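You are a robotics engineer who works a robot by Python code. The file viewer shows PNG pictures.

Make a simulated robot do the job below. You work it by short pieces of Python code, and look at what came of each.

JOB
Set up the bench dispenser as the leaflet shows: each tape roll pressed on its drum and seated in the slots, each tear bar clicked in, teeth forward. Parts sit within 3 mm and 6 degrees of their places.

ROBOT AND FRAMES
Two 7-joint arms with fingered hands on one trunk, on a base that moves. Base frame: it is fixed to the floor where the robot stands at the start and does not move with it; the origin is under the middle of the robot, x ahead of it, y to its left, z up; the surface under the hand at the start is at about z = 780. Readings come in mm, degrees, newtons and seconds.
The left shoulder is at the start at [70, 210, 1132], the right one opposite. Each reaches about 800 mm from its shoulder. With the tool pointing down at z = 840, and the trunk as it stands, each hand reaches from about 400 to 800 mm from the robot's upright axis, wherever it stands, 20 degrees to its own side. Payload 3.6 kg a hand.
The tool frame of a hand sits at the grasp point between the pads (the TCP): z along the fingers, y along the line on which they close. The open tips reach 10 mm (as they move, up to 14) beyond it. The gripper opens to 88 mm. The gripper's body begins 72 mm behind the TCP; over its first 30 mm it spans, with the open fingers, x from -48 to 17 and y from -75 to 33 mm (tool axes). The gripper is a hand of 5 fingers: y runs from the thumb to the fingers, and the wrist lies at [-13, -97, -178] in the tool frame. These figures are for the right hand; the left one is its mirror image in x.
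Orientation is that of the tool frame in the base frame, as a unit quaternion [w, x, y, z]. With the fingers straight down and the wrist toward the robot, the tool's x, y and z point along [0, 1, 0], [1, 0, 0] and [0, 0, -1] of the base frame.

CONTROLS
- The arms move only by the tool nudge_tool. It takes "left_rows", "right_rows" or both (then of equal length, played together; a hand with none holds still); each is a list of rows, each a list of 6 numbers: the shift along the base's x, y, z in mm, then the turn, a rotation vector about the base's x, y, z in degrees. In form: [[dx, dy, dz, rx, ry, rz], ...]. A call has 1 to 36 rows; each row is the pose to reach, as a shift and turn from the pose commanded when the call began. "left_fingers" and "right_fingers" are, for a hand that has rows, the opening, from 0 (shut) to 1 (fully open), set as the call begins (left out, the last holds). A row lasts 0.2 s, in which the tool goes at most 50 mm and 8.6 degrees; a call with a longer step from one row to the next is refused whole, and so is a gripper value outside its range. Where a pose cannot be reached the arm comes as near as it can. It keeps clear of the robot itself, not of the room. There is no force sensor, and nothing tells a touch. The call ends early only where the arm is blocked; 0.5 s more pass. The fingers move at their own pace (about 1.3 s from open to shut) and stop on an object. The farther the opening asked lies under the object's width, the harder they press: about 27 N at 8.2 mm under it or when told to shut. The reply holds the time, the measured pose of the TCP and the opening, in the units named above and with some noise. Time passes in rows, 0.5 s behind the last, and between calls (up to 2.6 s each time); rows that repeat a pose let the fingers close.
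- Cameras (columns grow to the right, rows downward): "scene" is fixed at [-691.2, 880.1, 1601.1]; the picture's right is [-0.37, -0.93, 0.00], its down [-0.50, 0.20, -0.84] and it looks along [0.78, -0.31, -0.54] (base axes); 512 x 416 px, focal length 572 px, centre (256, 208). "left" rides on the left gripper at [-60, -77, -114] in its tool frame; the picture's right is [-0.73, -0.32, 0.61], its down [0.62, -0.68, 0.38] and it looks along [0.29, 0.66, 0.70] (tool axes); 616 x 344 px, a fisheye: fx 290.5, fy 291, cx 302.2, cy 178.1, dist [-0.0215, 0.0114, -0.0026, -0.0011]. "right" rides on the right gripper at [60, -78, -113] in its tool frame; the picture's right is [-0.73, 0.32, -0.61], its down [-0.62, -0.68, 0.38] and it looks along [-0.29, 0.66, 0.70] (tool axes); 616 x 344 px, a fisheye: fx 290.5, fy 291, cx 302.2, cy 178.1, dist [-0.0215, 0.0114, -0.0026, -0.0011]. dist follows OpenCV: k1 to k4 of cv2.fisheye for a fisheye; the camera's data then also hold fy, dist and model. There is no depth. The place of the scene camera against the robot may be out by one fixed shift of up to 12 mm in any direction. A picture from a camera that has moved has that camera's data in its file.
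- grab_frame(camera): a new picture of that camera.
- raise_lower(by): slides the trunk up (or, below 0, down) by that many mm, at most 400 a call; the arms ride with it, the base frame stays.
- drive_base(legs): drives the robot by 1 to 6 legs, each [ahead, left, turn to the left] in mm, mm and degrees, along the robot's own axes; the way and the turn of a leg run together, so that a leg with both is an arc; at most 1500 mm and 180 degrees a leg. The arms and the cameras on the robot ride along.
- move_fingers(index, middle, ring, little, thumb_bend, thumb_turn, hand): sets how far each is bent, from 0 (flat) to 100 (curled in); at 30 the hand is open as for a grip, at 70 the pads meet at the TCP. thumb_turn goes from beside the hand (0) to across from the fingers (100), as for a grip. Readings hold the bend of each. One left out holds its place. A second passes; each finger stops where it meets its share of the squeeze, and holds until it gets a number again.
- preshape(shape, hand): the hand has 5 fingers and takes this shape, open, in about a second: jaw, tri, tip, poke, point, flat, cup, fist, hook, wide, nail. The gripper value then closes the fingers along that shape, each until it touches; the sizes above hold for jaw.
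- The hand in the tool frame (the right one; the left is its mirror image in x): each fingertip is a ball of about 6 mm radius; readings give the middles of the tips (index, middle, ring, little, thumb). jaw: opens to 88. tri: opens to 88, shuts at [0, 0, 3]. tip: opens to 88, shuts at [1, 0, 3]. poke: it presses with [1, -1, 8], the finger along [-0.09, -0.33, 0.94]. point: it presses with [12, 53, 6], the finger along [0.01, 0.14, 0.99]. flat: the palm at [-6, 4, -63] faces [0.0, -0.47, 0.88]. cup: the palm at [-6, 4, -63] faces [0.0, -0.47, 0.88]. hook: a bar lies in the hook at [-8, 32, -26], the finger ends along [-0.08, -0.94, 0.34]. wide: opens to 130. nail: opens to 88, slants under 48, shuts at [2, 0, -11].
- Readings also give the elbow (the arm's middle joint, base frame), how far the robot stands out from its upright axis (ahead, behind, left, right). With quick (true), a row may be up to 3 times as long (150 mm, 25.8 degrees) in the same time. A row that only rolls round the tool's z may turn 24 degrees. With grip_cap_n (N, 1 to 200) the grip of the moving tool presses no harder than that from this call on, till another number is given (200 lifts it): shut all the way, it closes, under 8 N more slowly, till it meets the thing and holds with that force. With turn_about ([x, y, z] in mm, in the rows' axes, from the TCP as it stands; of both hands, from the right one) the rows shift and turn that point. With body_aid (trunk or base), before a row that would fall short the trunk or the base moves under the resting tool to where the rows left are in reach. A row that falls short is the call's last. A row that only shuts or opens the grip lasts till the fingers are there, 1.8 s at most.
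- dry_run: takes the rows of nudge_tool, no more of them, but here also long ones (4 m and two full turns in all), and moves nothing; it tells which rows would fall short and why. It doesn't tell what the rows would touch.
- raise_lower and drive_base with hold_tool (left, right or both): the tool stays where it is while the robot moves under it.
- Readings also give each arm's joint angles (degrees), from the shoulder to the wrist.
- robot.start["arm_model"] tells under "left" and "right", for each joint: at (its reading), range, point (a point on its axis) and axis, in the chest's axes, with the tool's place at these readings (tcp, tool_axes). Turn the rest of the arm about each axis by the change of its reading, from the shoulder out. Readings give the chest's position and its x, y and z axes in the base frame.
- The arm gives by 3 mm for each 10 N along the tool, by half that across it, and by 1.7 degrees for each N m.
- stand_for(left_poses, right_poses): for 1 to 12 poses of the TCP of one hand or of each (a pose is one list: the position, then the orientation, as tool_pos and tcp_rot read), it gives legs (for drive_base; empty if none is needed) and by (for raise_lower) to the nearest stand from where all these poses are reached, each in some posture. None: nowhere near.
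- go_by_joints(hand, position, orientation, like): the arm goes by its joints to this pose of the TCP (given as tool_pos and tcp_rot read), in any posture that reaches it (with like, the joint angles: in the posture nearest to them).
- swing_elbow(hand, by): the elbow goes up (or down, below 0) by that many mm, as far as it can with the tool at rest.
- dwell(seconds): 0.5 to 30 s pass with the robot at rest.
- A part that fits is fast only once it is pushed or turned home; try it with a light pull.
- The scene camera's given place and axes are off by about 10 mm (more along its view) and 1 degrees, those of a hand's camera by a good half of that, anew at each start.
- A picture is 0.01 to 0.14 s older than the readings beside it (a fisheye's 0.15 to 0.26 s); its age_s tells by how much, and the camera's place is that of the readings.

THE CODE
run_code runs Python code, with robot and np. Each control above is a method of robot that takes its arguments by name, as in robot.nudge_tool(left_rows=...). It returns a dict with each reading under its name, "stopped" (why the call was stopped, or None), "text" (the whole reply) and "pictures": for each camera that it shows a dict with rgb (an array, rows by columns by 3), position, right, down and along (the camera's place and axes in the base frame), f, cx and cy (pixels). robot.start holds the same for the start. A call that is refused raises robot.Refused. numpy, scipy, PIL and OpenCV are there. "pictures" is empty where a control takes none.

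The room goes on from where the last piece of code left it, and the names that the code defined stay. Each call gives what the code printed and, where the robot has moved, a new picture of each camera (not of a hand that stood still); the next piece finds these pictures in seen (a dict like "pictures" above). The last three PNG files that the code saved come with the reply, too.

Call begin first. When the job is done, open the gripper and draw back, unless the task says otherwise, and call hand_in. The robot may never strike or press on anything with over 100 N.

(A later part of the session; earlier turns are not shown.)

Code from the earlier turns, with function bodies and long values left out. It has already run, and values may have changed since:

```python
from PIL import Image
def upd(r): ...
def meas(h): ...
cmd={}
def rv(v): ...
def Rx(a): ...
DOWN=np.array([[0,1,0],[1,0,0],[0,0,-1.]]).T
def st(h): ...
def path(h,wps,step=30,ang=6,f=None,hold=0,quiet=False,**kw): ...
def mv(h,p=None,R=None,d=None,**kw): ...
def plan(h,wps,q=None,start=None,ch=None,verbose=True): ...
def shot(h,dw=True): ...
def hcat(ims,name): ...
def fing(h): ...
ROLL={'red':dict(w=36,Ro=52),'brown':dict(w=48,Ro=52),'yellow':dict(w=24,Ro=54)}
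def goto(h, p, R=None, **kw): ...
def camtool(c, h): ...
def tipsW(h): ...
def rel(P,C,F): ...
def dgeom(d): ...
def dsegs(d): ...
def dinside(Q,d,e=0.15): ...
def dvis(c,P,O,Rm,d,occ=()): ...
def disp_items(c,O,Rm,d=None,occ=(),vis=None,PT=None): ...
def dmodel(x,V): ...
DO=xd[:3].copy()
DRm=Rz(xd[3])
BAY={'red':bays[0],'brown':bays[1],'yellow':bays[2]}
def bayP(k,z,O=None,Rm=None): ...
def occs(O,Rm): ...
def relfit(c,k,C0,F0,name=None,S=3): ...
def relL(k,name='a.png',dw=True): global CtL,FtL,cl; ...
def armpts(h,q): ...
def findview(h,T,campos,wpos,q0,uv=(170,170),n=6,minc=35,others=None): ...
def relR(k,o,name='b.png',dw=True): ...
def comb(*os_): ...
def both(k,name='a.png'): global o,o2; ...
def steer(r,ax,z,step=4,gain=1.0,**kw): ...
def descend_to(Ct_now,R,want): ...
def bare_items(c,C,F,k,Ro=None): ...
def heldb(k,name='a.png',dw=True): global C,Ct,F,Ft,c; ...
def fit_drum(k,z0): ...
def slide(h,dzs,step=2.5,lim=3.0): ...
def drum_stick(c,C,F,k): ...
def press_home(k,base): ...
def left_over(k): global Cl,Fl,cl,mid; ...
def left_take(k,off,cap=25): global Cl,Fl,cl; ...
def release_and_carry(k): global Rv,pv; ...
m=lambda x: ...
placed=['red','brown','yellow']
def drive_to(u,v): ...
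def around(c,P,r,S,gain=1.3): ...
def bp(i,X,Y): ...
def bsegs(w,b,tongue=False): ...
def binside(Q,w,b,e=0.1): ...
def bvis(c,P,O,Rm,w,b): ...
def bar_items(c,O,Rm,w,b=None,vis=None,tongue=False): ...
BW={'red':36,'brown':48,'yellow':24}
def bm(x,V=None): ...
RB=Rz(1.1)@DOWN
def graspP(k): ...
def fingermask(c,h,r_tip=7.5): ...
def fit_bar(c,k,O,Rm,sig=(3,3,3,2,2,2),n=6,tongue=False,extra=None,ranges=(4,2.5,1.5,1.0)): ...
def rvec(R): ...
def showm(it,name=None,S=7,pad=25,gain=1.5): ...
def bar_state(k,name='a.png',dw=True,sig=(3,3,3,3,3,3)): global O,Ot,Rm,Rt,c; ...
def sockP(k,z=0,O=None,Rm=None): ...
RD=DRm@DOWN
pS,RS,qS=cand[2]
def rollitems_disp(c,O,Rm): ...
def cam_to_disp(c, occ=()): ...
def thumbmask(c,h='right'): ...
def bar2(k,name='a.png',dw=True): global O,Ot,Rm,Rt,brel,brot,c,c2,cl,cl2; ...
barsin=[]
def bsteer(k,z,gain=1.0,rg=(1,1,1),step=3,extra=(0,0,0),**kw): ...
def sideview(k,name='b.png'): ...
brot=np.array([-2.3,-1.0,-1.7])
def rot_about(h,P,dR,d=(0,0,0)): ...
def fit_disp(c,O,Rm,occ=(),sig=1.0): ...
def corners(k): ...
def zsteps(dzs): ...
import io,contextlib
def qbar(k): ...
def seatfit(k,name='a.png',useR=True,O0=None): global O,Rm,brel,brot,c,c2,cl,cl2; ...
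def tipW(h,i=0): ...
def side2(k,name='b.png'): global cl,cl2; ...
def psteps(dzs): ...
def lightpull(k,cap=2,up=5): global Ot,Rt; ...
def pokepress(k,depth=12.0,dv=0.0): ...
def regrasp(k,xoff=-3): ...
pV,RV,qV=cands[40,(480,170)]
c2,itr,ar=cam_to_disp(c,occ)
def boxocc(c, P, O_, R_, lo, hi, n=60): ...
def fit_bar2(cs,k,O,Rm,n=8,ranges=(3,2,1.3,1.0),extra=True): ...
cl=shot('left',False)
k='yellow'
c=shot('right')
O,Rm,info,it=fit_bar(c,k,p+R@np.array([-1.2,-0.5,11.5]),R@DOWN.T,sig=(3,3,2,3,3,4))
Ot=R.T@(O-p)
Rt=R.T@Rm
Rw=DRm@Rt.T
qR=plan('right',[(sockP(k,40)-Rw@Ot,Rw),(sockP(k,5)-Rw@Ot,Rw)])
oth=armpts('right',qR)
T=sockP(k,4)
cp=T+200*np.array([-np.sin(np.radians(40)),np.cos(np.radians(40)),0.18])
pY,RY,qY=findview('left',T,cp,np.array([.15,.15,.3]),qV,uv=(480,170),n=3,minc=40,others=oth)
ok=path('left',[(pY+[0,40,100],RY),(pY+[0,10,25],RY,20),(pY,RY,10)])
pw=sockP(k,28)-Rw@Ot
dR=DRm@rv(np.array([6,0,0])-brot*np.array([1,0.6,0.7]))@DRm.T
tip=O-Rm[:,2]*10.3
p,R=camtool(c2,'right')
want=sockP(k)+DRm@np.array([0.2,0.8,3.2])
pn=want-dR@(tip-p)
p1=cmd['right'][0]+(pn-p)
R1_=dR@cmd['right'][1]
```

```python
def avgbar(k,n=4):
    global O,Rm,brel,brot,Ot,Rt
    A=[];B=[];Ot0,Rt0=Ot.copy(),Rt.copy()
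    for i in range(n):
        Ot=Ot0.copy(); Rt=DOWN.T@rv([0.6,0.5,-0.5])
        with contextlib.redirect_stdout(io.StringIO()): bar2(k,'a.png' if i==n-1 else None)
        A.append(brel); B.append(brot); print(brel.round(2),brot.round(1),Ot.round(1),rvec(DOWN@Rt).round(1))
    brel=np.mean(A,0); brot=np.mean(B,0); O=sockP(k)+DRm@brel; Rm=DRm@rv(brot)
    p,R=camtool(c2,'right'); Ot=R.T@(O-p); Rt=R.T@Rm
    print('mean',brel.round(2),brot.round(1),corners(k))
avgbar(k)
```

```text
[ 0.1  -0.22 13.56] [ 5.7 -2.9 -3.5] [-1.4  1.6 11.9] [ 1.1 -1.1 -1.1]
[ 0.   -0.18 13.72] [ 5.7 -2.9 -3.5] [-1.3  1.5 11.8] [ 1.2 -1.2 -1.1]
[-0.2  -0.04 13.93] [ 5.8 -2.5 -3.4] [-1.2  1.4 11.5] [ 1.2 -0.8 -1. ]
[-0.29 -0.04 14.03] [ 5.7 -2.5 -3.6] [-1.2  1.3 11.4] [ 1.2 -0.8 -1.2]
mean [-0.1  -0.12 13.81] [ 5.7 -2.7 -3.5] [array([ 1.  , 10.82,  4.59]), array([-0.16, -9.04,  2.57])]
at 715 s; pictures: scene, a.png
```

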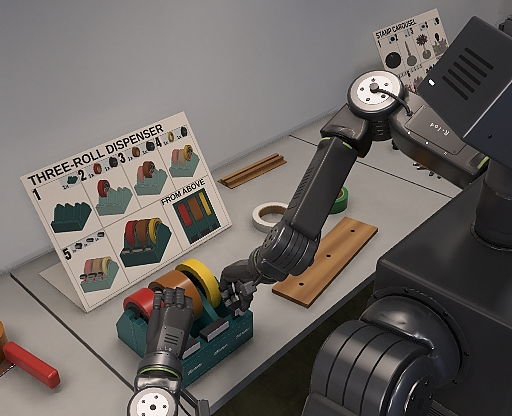

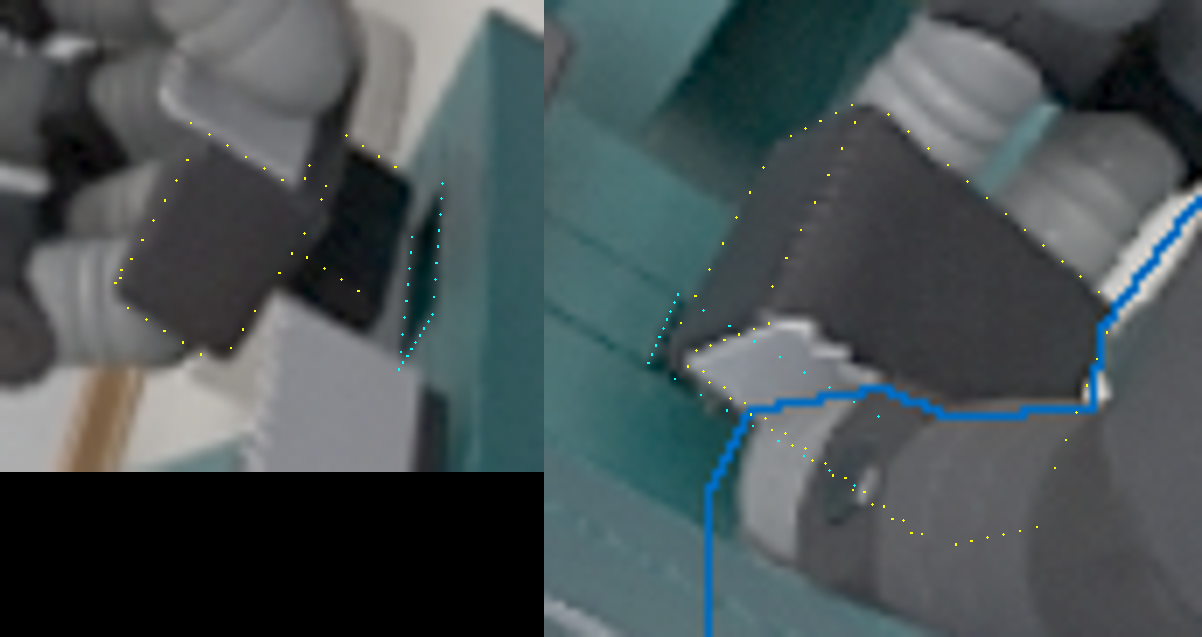

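```python
tip=O-Rm[:,2]*10.3
dR=rv([0.8,2.0,3.2]); p,R=camtool(c2,'right'); pn=tip-dR@(tip-p); p1=cmd['right'][0]+(pn-p)+[-0.1,-0.1,0]; R1_=dR@cmd['right'][1]
path('right',[(p1,R1_),(p1+[0,0,-3.3],R1_)],step=1.2,ang=1.2)
avgbar(k,2); st('right')
```

```text
right pos [326.4 553.2 869. ] err [-2.6  3.5  1.2] rot err [ 0.  -0.2 -0.2] gap 16.0 q [103, 13, -122, 115, -131, 66, -60] elbow [ 234.  272. 1200.]
[-0.95 -0.48 10.97] [ 7.1  0.7 -0.3] [-0.9  1.  11.1] [ 1.6  0.5 -0.9]
[-0.91 -0.54 10.84] [ 6.9  0.4 -0.4] [-1.   1.1 11.2] [ 1.4  0.2 -1. ]
mean [-0.93 -0.51 10.9 ] [ 7.   0.6 -0.3] [array([-0.96, 10.66,  1.89]), array([-1.08, -9.19, -0.53])]
right pos [326.2 553.1 868.9] err [-2.8  3.3  1.1] rot err [ 0.  -0.2 -0.2] gap 16.0 q [103, 13, -122, 115, -131, 66, -60] elbow [ 234.  272. 1200.]
at 717 s; pictures: scene, right, a.png
```

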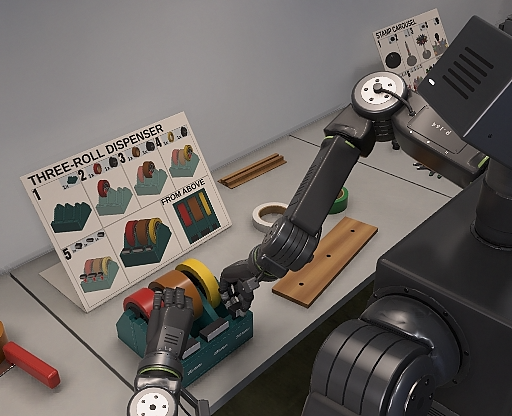

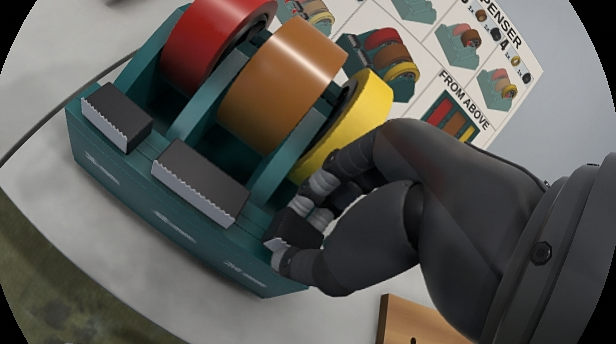

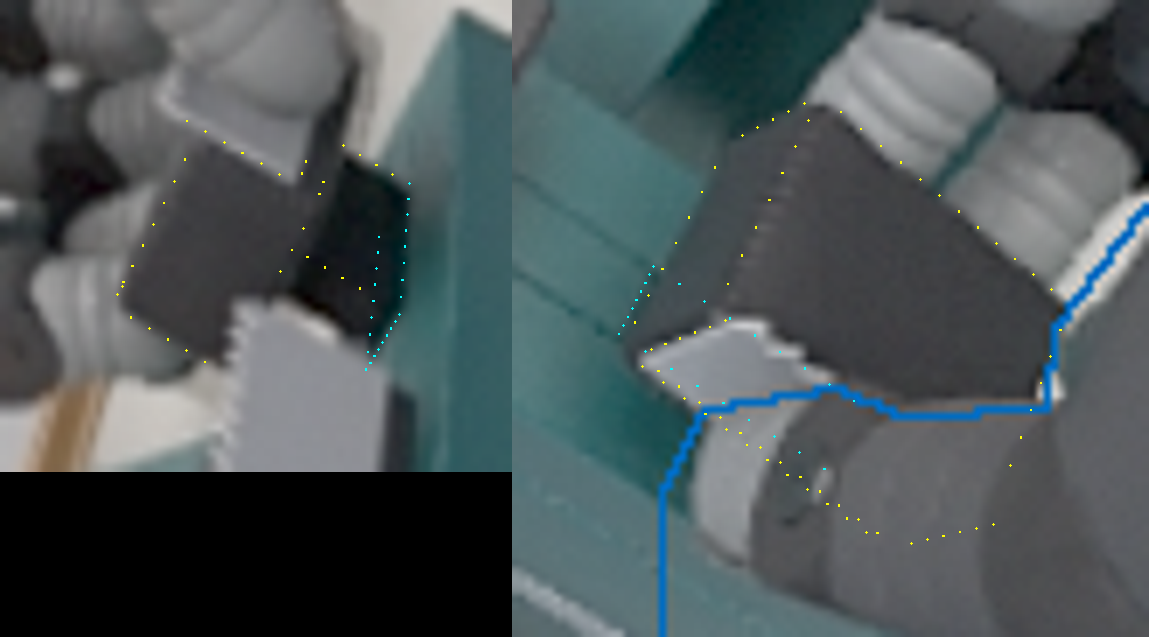

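```python
path('right',[(cmd['right'][0]+[1.1,0,0],None),(cmd['right'][0]+[1.1,0,-1.3],None)],step=1)
avgbar(k,2); st('right')
```

```text
right pos [328.7 552.4 868.7] err [-1.4  2.7  2.2] rot err [ 0.  -0.2 -0.2] gap 15.9 q [103, 12, -122, 114, -131, 66, -60] elbow [ 235.  272. 1199.]
[ 0.53 -0.24 10.11] [ 6.7 -2.4  0.7] [-1.   1.1 10.8] [ 1.3 -2.5  0.2]
[ 0.42 -0.27  9.98] [7.3 1.1 0.8] [-1.  1. 11.] [1.9 1.  0.2]
mean [ 0.47 -0.26 10.05] [ 7.  -0.7  0.7] [array([ 0.45, 10.93,  1.04]), array([ 0.71, -8.92, -1.39])]
right pos [328.8 552.4 868.5] err [-1.3  2.6  2. ] rot err [ 0.  -0.2 -0.2] gap 16.0 q [103, 12, -122, 114, -131, 66, -60] elbow [ 238.  274. 1196.]
at 720 s; pictures: scene, a.png
```

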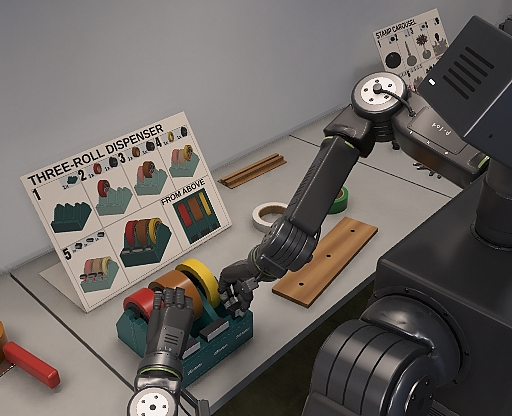

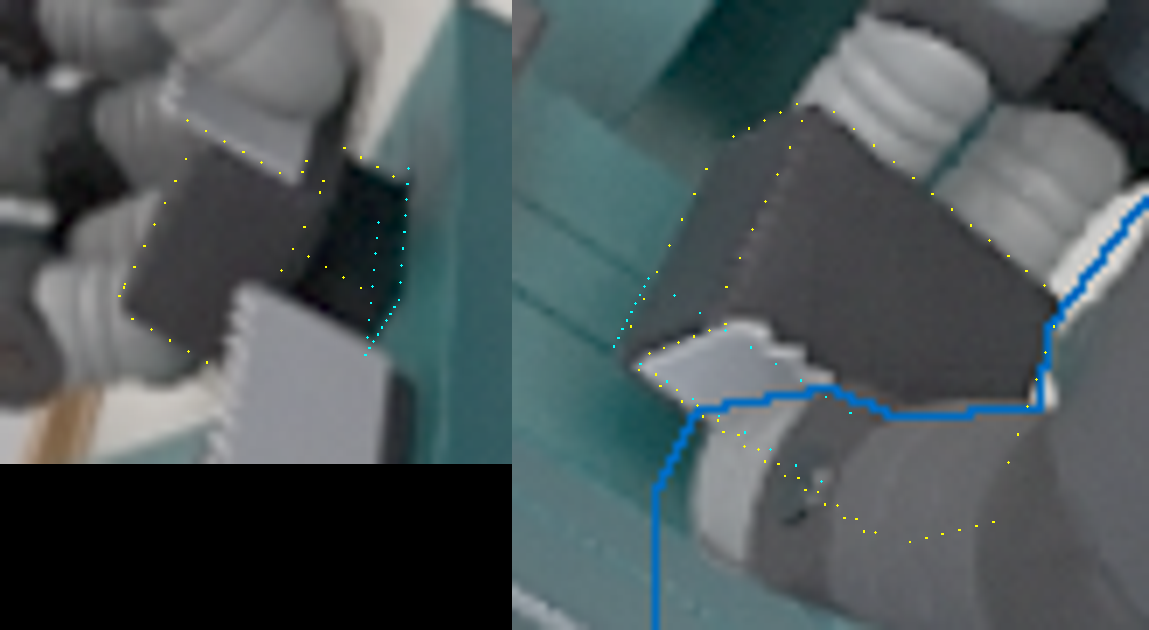

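```python
mv('right',d=(0,-1.8,0),step=1); avgbar(k,1)
far=O+Rm@np.array([0,-(BW[k]/2-2),-10.3])
p,R=camtool(c2,'right'); dR=Rx(-4.5); pn=far-dR@(far-p); p1=cmd['right'][0]+(pn-p)+[0,0,-1.5]; R1_=dR@cmd['right'][1]
path('right',[(p1,R1_)],step=1.0,ang=0.8)
avgbar(k,2); st('right')
```

```text
right pos [327.7 551.1 866.2] err [-2.4  3.1 -0.3] rot err [ 0.  -0.2 -0.2] gap 16.0 q [103, 13, -122, 114, -131, 66, -60] elbow [ 238.  274. 1196.]
[ 0.39 -0.95  9.43] [ 8.2 -1.9 -0.4] [-0.4  1.  10.8] [ 2.8 -2.  -0.9]
mean [ 0.39 -0.95  9.43] [ 8.2 -1.9 -0.4] [array([ 0.79, 10.42,  0.67]), array([ 0.7 , -9.37, -2.19])]
right pos [328.7 552.7 865.1] err [-1.4  3.   0.7] rot err [-0.  -0.1 -0. ] gap 15.4 q [104, 10, -122, 112, -128, 68, -63] elbow [ 238.  289. 1203.]
[ 0.57 -1.    6.94] [ 4.1 -0.1 -0.5] [-0.8  1.1 11.3] [ 3.2 -0.2 -1.5]
[ 0.47 -0.81  6.89] [ 4.5 -0.3 -0.5] [-0.7  1.1 11.3] [ 3.6 -0.4 -1.4]
mean [ 0.52 -0.91  6.91] [ 4.3 -0.2 -0.5] [array([ 0.65,  9.83, -2.62]), array([  0.48, -10.11,  -4.1 ])]
right pos [328.7 552.7 864.8] err [-1.4  3.   0.4] rot err [-0.  -0.1 -0. ] gap 15.4 q [104, 10, -122, 112, -128, 68, -63] elbow [ 238.  289. 1203.]
at 723 s; pictures: scene, right, a.png
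```

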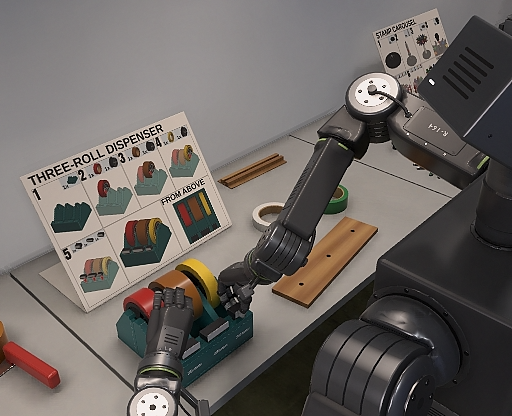

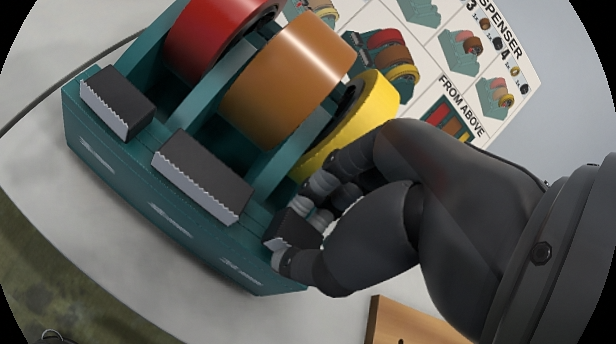

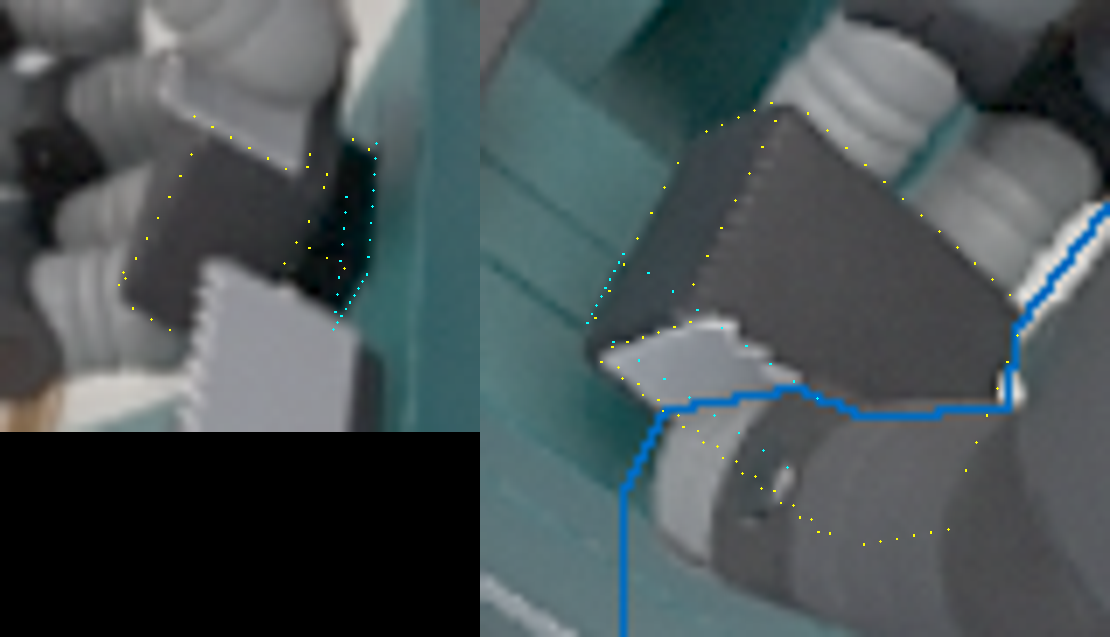

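```python
p1,R1_=rot_about('right',O-[0,0,7],Rx(-3.0),(0,0.2,-2.5)); path('right',[(p1,R1_)],step=1.0,ang=0.8); avgbar(k,1)
if meas('right')[0][2]-cmd['right'][0][2]<3:
    mv('right',d=(0,0,-(brel[2]-1.3)),step=1.0)
avgbar(k,1); st('right')
```

```text
right pos [328.3 554.9 862.5] err [-1.8  4.1  0.7] rot err [-0.1  0.1  0.2] gap 15.4 q [104, 7, -123, 111, -126, 70, -64] elbow [ 238.  301. 1200.]
[ 0.89 -0.63  4.95] [ 0.3  0.5 -0.2] [-1.1  1.2 11.7] [ 2.6 -0.1 -1. ]
mean [ 0.89 -0.63  4.95] [ 0.3  0.5 -0.2] [array([ 0.83,  9.42, -5.29]), array([  0.78, -10.58,  -5.4 ])]
right pos [328.3 554.8 859. ] err [-1.8  3.9  0.9] rot err [-0.2 -0.2  0.2] gap 15.3 q [103, 7, -123, 110, -126, 70, -64] elbow [ 238.  303. 1202.]
[ 1.2  -0.89  1.18] [-0.2 -0.4  0.7] [-1.7  1.6 12. ] [ 2.1 -0.9 -0.1]
mean [ 1.2  -0.89  1.18] [-0.2 -0.4  0.7] [array([ 1.15,  9.08, -9.16]), array([  1.4 , -10.92,  -9.08])]
right pos [328.3 554.8 858.8] err [-1.8  3.9  0.7] rot err [-0.2 -0.2  0.2] gap 15.3 q [103, 7, -123, 110, -126, 70, -64] elbow [ 238.  303. 1202.]
at 727 s; pictures: scene, right, a.png
```

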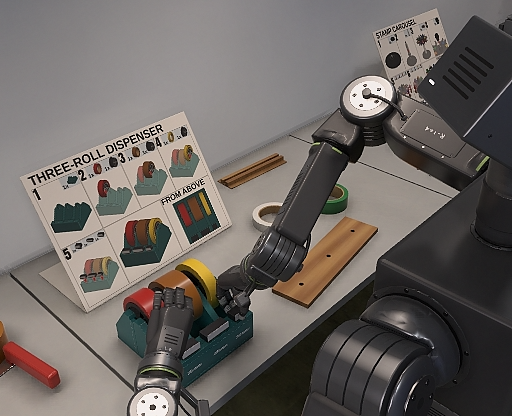

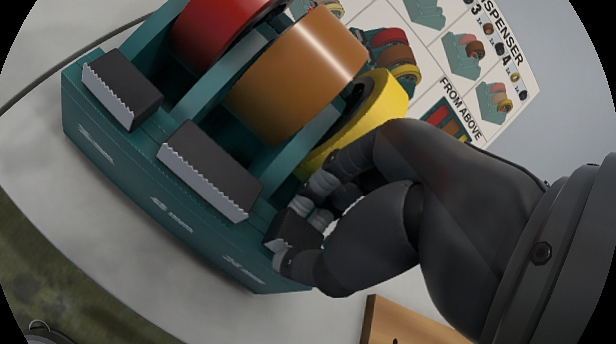

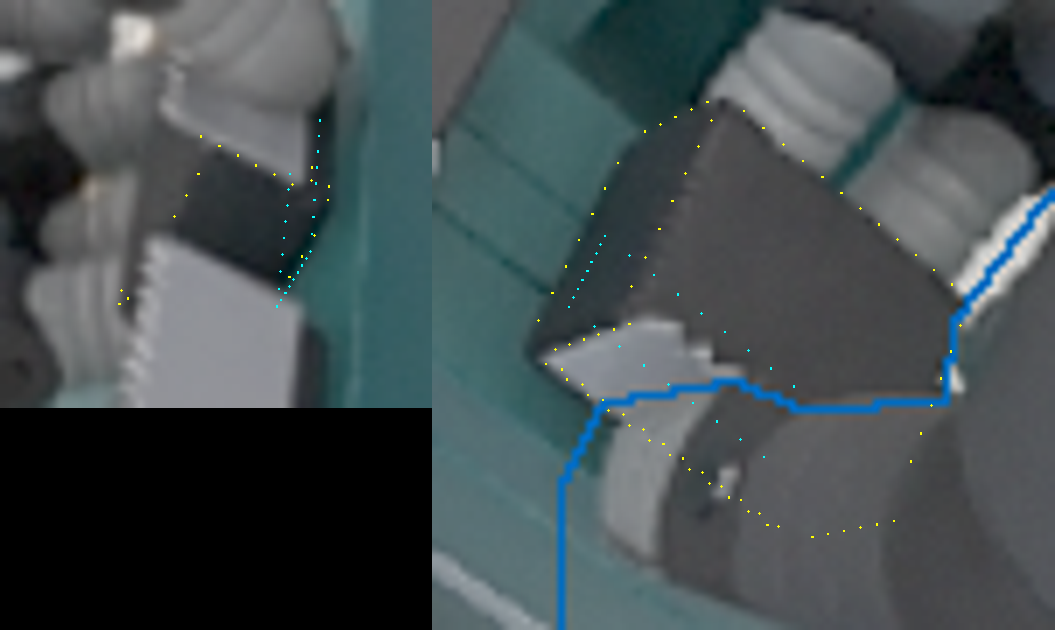

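```python
mv('right',d=(0,0,0),f=34/88,hold=3,grip_cap_n=27)
S=sockP(k)
path('right',[(cmd['right'][0]+[0,0,25],None,6),((S[0]-8,S[1]-2,920),RD,12)])
seatfit(k)
upd(robot.preshape(shape='poke',hand='right')); upd(robot.dwell(seconds=0.5)); fing('right')
goto('right',(S[0]-0.5,S[1]-2.8,S[2]+29),step=10); print('tip',tipW('right'),S)
def two(name='b.png',bl=(400,60,580,240),br=(190,150,370,330)):
    global c,cl
    c=shot('right'); cl=shot('left',False)
    hcat([Image.fromarray(cl['rgb']).crop(bl).resize((720,720),Image.BICUBIC),Image.fromarray(c['rgb']).crop(br).resize((720,720),Image.BICUBIC)],name)
two()
```

```text
right pos [328.5 554.8 858.8] err [-1.7  4.   0.7] rot err [-0.2 -0.2  0.2] gap 34.6 q [103, 7, -123, 110, -126, 70, -64] elbow [ 238.  303. 1202.]
right pos [319.1 553.4 921.6] err [-2.1  3.1  1.6] rot err [-0.4  0.  -0.1] gap 34.6 q [110, 11, -117, 116, -120, 72, -65] elbow [ 226.  280. 1238.]
   disp shift [0.4 0.4 1.5] [-0.01 -0.63  0.  ] (57, 0.14)
   disp shift [-0.8  0.3 -0.8] [-0.02  0.02  0.02] (170, 0.19)
bar rel socket [ 0.27 -0.64  0.58] rot [ 1.84  2.09 -0.13] (95, 0.24, 351)
right gap 0.0 bend [71.0, 93.0, 95.0, 96.0, 100.0, 100.0] tips [[2.0, 0.2, 3.5], [-8.1, -2.6, -39.2], [-21.3, -5.7, -46.5], [-30.8, -7.3, -51.7], [5.2, -3.3, -34.2]]
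right pos [328.4 552.2 876.8] err [-1.6  4.4  0.6] rot err [-0.5  0.1 -0.1] gap 0.0 q [105, 9, -121, 113, -126, 70, -64] elbow [ 237.  290. 1207.]
tip [328.6  554.22 873.28] [329.22 552.29 846.49]
at 735 s; pictures: scene, right, a.png, b.png
```

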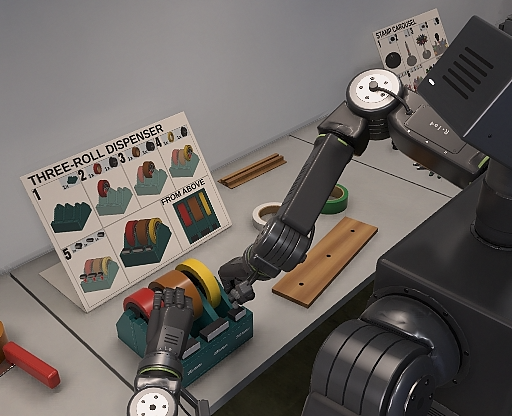

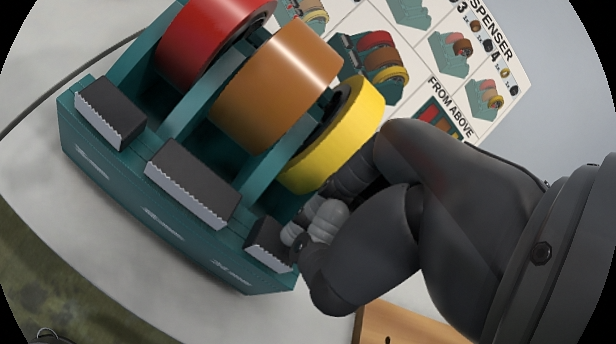

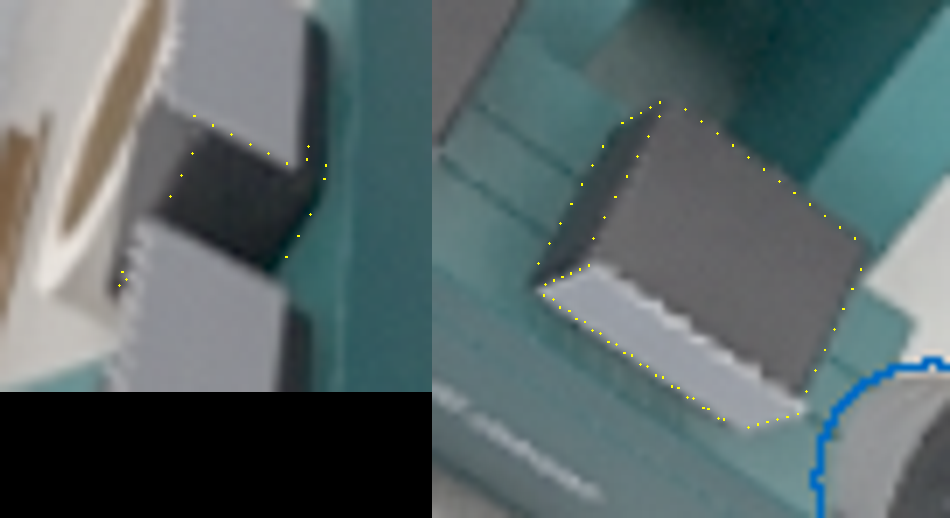

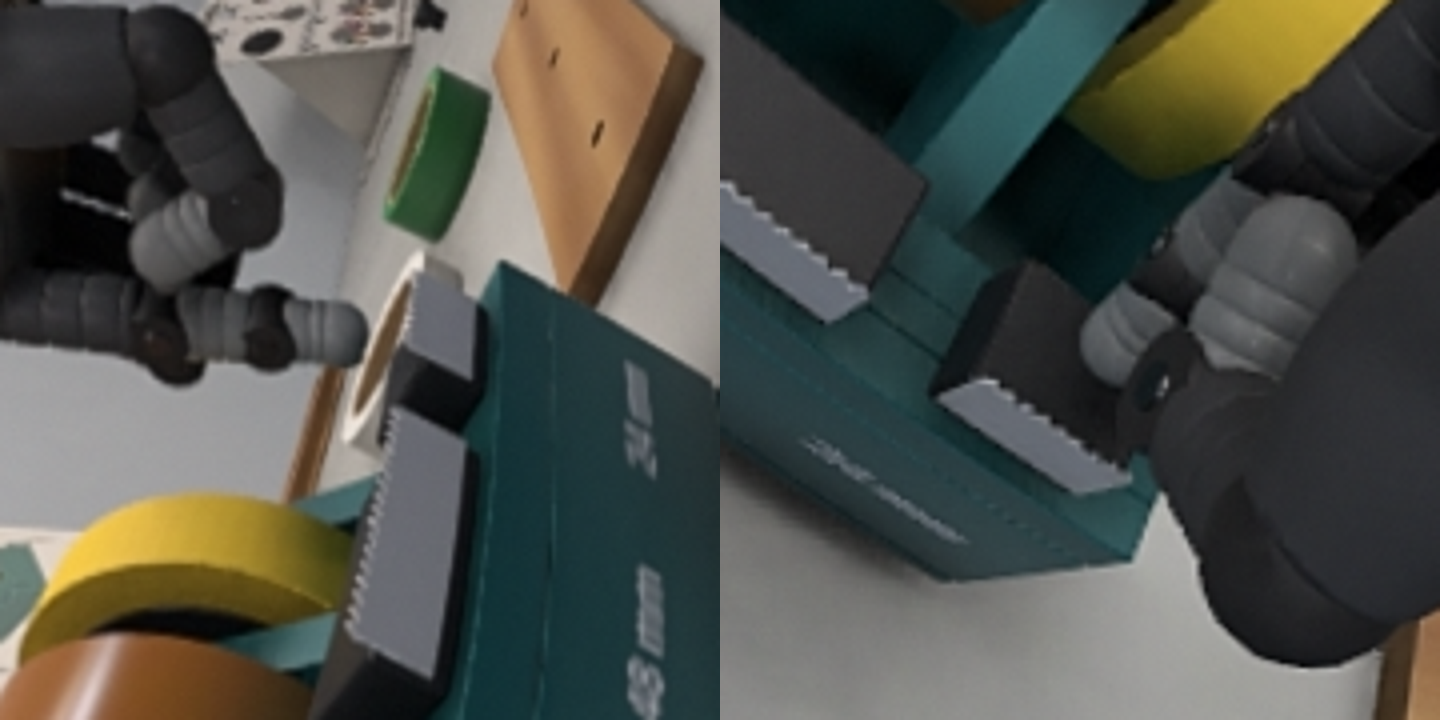

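```python
mv('right',d=(-0.2,-1.8,-5),step=2.5)
psteps([-3,-3,-3,-2])
e=meas('right')[0][2]-cmd['right'][0][2]
if e<11.3: psteps([-min(3,12-e)])
two()
regrasp(k,-1); lightpull(k)
```

```text
right pos [327.2 548.9 870.9] err [-2.6  2.9 -0.3] rot err [-0.5  0.1 -0.1] gap 0.0 q [104, 9, -122, 113, -126, 70, -63] elbow [ 235.  290. 1203.]
868.2 [327.8 549.5 869.7] [-2.   3.5  1.5] tip [2.0, 0.2, 3.5] [328.  551.5 866.2] 71.0
865.2 [327.8 549.5 869.6] [-2.   3.5  4.4] tip [1.9, -0.1, 2.0] [327.7 551.4 867.6] 71.0
862.2 [327.9 549.2 868.1] [-1.9  3.1  5.9] tip [2.2, -1.6, 1.8] [326.3 551.4 866.3] 72.0
860.2 [328.3 549.1 867.9] [-1.5  3.   7.7] tip [2.2, -1.6, 1.8] [326.7 551.3 866.1] 72.0
857.2 [331.6 548.7 867.4] [ 1.8  2.6 10.2] tip [2.9, -2.3, 0.8] [329.3 551.6 866.6] 73.0
right pos [316.1 558.4 928.2] err [-3.1  3.1  3.2] rot err [-0.4  0.2 -0.1] gap 0.0 q [111, 10, -117, 116, -118, 73, -66] elbow [ 226.  285. 1240.]
right pos [328.1 556.3 884. ] err [-2.1  3.  -1. ] rot err [-0.4  0.2 -0.1] gap 33.2 q [106, 9, -120, 112, -124, 70, -64] elbow [ 234.  291. 1214.]
   disp shift [1.2 0.2 1.1] [-0.01 -0.02  0.  ] (41, 0.15)
   disp shift [-1.4  0.5 -0.3] [-0.01  0.01 -0.02] (148, 0.18)
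bar rel socket [-0.22 -0.08  1.49] rot [0.16 0.34 0.34] (74, 0.23, 274)
[  0.74  -2.22 -26.02]
right pos [329.9 553.5 860.3] err [-1.   2.4  1.3] rot err [-0.4  0.  -0.1] gap 33.2 q [103, 8, -122, 111, -128, 70, -62] elbow [ 240.  294. 1198.]
right gap 19.4 bend [62.0, 61.0, 68.0, 68.0, 59.0, 100.0] tips [[5.6, 15.0, 4.3], [-9.0, 15.1, 2.5], [-22.8, 8.2, -0.5], [-35.9, 9.7, -9.8], [0.0, -18.4, 2.6]]
cmd 859.0 tcp [330.2 553.5 859.8] err [-0.8  2.4  0.8] bar [ 0.58 -0.19  0.74] [ 1.8 -0.4  1.3] Ot [-1.4 -0.1 12. ]
cmd 861.5 tcp [329.8 553.4 860.2] err [-1.2  2.3 -1.3] bar [ 0.75 -0.21  0.63] [ 1.7 -1.9  1.3] Ot [-1.3  0.  14.1]
cmd 864.0 tcp [329.2 553.6 862.8] err [-1.7  2.5 -1.2] bar [ 0.37 -0.4   0.88] [ 0.4 -1.4  0.6] Ot [-1.5 -0.5 16.2]
right gap 19.3 bend [62.0, 62.0, 68.0, 68.0, 60.0, 100.0] tips [[5.6, 15.0, 4.3], [-8.8, 15.0, 3.4], [-22.8, 8.2, -0.5], [-35.9, 9.7, -9.8], [0.0, -18.4, 2.6]]
at 756 s; pictures: scene, right, b.png, a.png
```

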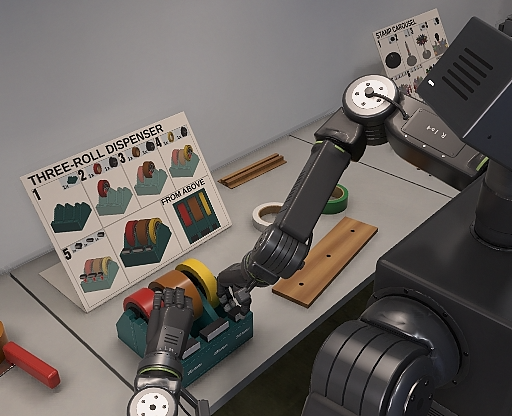

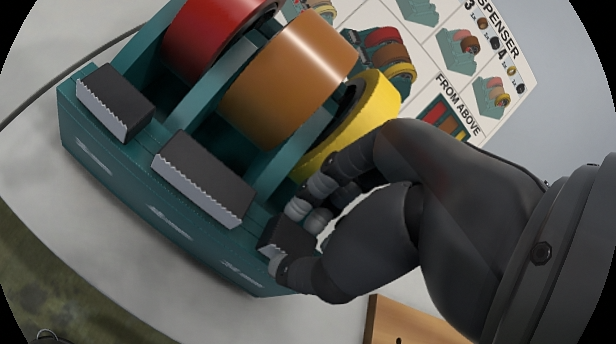

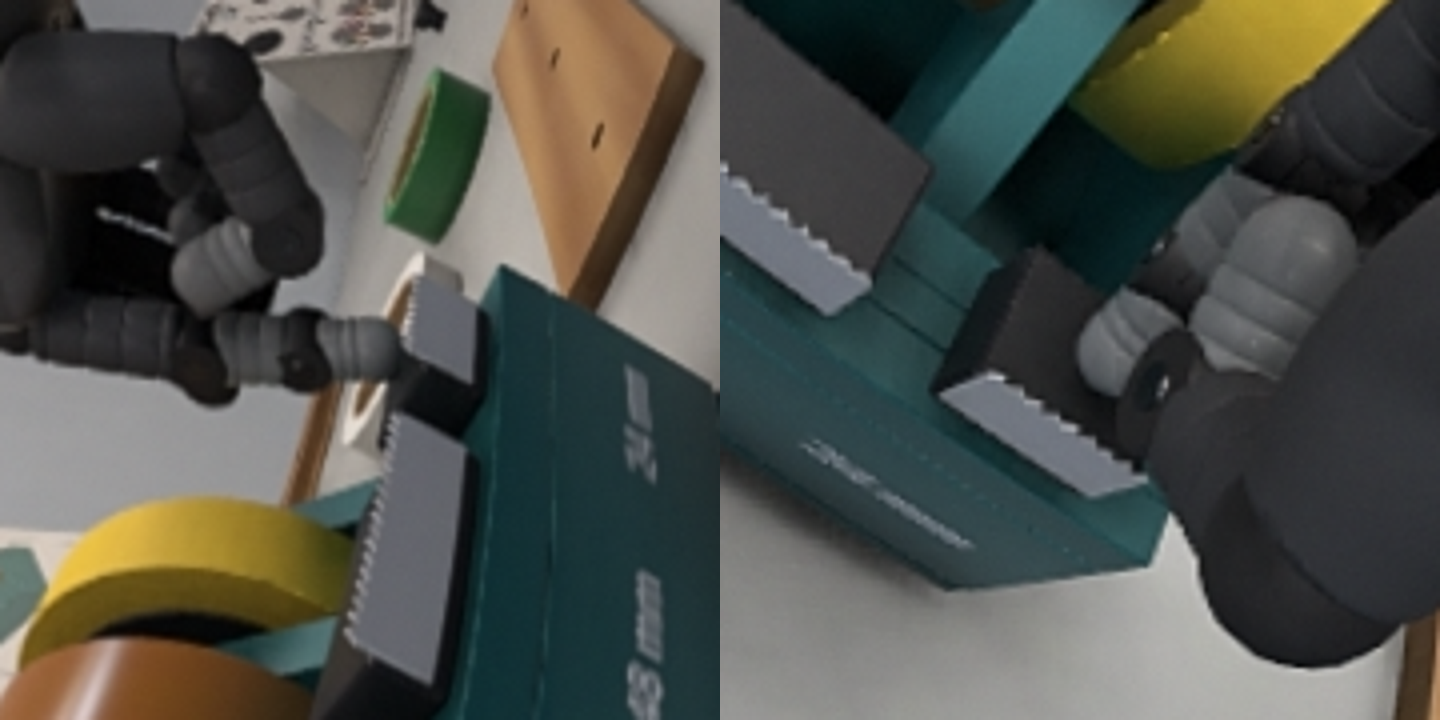

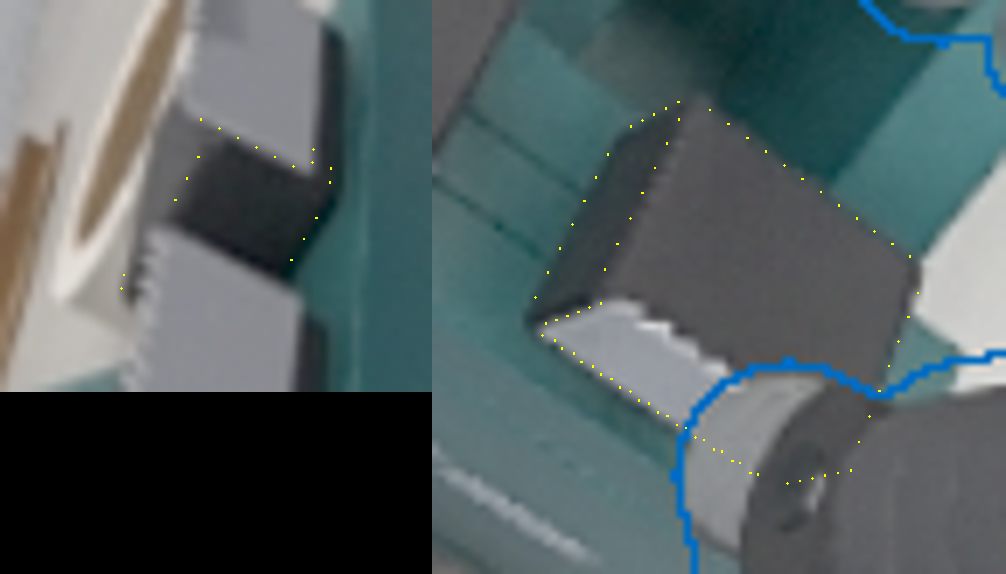

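```python
mv('right',d=(0,0,0),f=34/88,hold=3,grip_cap_n=200)
path('right',[(cmd['right'][0]+[0,0,25],None,6),((325,545,940),RD,15),((350,520,975),RD,20)])
barsin.append('yellow')
plan('left',[(pY+[0,40,60],RY),(pY+[20,110,90],RS)])
path('left',[(pY+[0,10,25],RY,12),(pY+[0,40,60],RY),(pY+[20,110,90],RS)])
c=shot('right'); cl=shot('left',False)
Image.fromarray(c['rgb']).crop((0,0,400,344)).resize((1200,1032),Image.BICUBIC).save('a.png')
```

```text
right pos [330.3 553.6 864. ] err [-0.7  2.5  0. ] rot err [-0.3  0.1 -0.1] gap 32.7 q [104, 8, -122, 112, -127, 70, -63] elbow [ 237.  293. 1199.]
right pos [347.5 522.  975.7] err [-2.5  2.   0.7] rot err [-0.3  0.1 -0.1] gap 32.6 q [120, 17, -118, 115, -111, 67, -75] elbow [ 205.  248. 1278.]
[ 340.  718. 1002.] q [ -6.  29.  12. 124. 107. -42. -85.] err 0.0 {}
[ 360.  788. 1032.] q [ 20.  55.  -3.  95. 137. -68. -79.] err 0.0 {}
left pos [ 358.   792.1 1031.7] err [-2.1  4.3 -0.4] rot err [-0.1  0.1 -0.2] gap 27.3 q [19, 58, -6, 95, 142, -66, -82] elbow [ 16. 996. 996.]
at 764 s; pictures: scene, right, left, a.png
```

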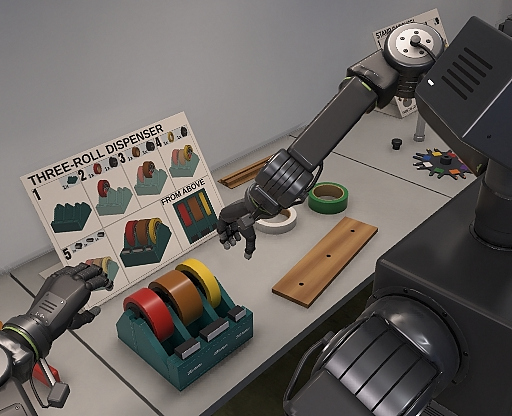

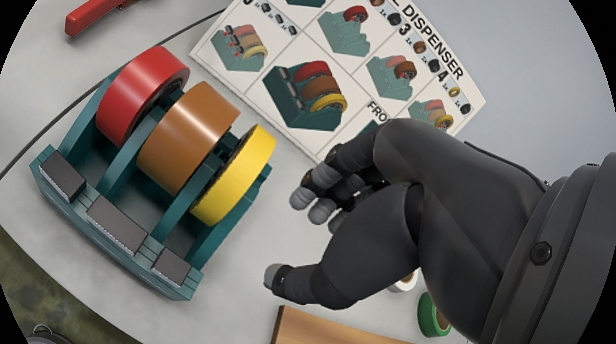

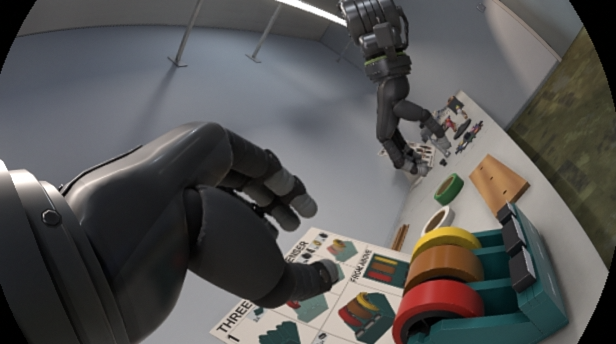

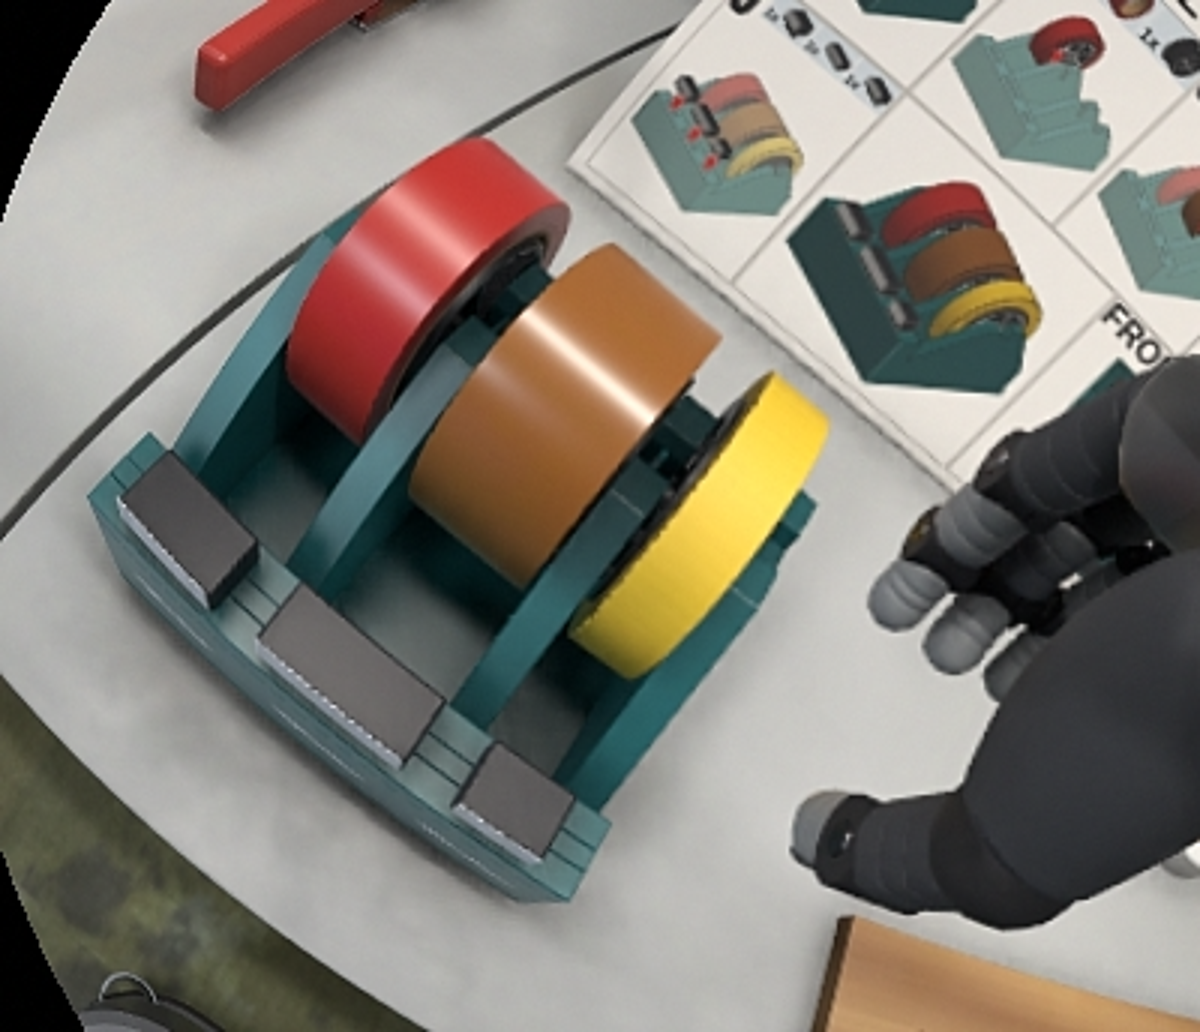

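```python
c['mask']=fingermask(c,'right'); cl['mask']=fingermask(cl,'left')
F0=DRm@Rx(-90); print(F0[:,2])
ims=[]
for j in placed:
    w=ROLL[j]['w']; C0=DO+DRm@np.array([0,BAY[j]+w/2,-20.])
    try:
        print(j); o1=relfit(c,j,C0,F0); o2=relfit(cl,j,C0,F0); comb(o1,o2); ims.append(o1['im'])
    except Exception as e: print('ERR',repr(e))
occ=[(sockP(j,6),Rx(90),14,-BW[j]/2-3,BW[j]/2+3) for j in barsin]
cl2,_,_=cam_to_disp(cl,occ); c2,_,_=cam_to_disp(c,occ); its=[]
for j in barsin:
    O_,R_,info,it=fit_bar2([(cl2,False),(c2,False)],j,sockP(j,0.5),DRm); its.append(it[1])
    print(j,'bar',(DRm.T@(O_-sockP(j))).round(2),rvec(DRm.T@R_).round(1),info)
hcat([showm(its,S=6,pad=14,gain=1.5)],'b.png')
if ims: hcat(ims[:2],'a.png')
```

```text
[0.01 1.   0.  ]
red
numpy/_core/fromnumeric.py:3860: RuntimeWarning: Mean of empty slice.
  return _methods._mean(a, axis=axis, dtype=dtype,
numpy/_core/_methods.py:144: RuntimeWarning: invalid value encountered in scalar divide
  ret = ret.dtype.type(ret / rcount)
rel to bay [ -1.09   0.33 -20.66] axis x,z (deg) [-0.01 -0.  ] disp shift [ 1.1 -0.3  0.7] [ 0.   -0.01 -0.01] (0, nan, 0) (250, 0.19)
rel to bay [  2.08  -0.37 -20.33] axis x,z (deg) [0.03 0.17] disp shift [-2.   0.4  0.5] [-0.17  0.01  0.03] (0, nan, 0) (185, 0.22)
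  => rel [  0.15   0.61 -20.22] axis [0.01 0.08]
brown
rel to bay [ -1.07   0.34 -20.67] axis x,z (deg) [-0.01 -0.  ] disp shift [ 1.1 -0.3  0.7] [ 0.   -0.01 -0.01] (0, nan, 0) (246, 0.19)
rel to bay [  2.04  -0.35 -20.5 ] axis x,z (deg) [0.03 0.17] disp shift [-2.   0.4  0.5] [-0.17  0.01  0.03] (0, nan, 0) (185, 0.24)
  => rel [  0.35   0.56 -20.55] axis [0.01 0.09]
yellow
rel to bay [ -1.07   0.34 -20.68] axis x,z (deg) [-0.01 -0.01] disp shift [ 1.1 -0.4  0.7] [ 0.01 -0.01 -0.01] (0, nan, 0) (235, 0.2)
rel to bay [  2.02  -0.35 -20.68] axis x,z (deg) [0.03 0.18] disp shift [-2.   0.4  0.5] [-0.18  0.01  0.03] (0, nan, 0) (186, 0.23)
  => rel [  0.51   0.4  -20.85] axis [0.01 0.09]
   disp shift [-2.1  0.5  0.4] [-0.05  0.01  0.02] (146, 0.2)
   disp shift [ 1.1 -0.3  0.7] [-0.    0.01  0.01] (201, 0.18)
red bar [-0.34 -0.1   1.37] [-1.4  0.1 -1.7] (142, 0.24, 576)
brown bar [-0.43 -0.23  1.5 ] [-1.  -0.4 -0.6] (134, 0.23, 515)
yellow bar [-0.46 -0.1   1.27] [-0.8  0.4  0.5] (128, 0.09, 525)
at 764 s; pictures: b.png, a.png
```

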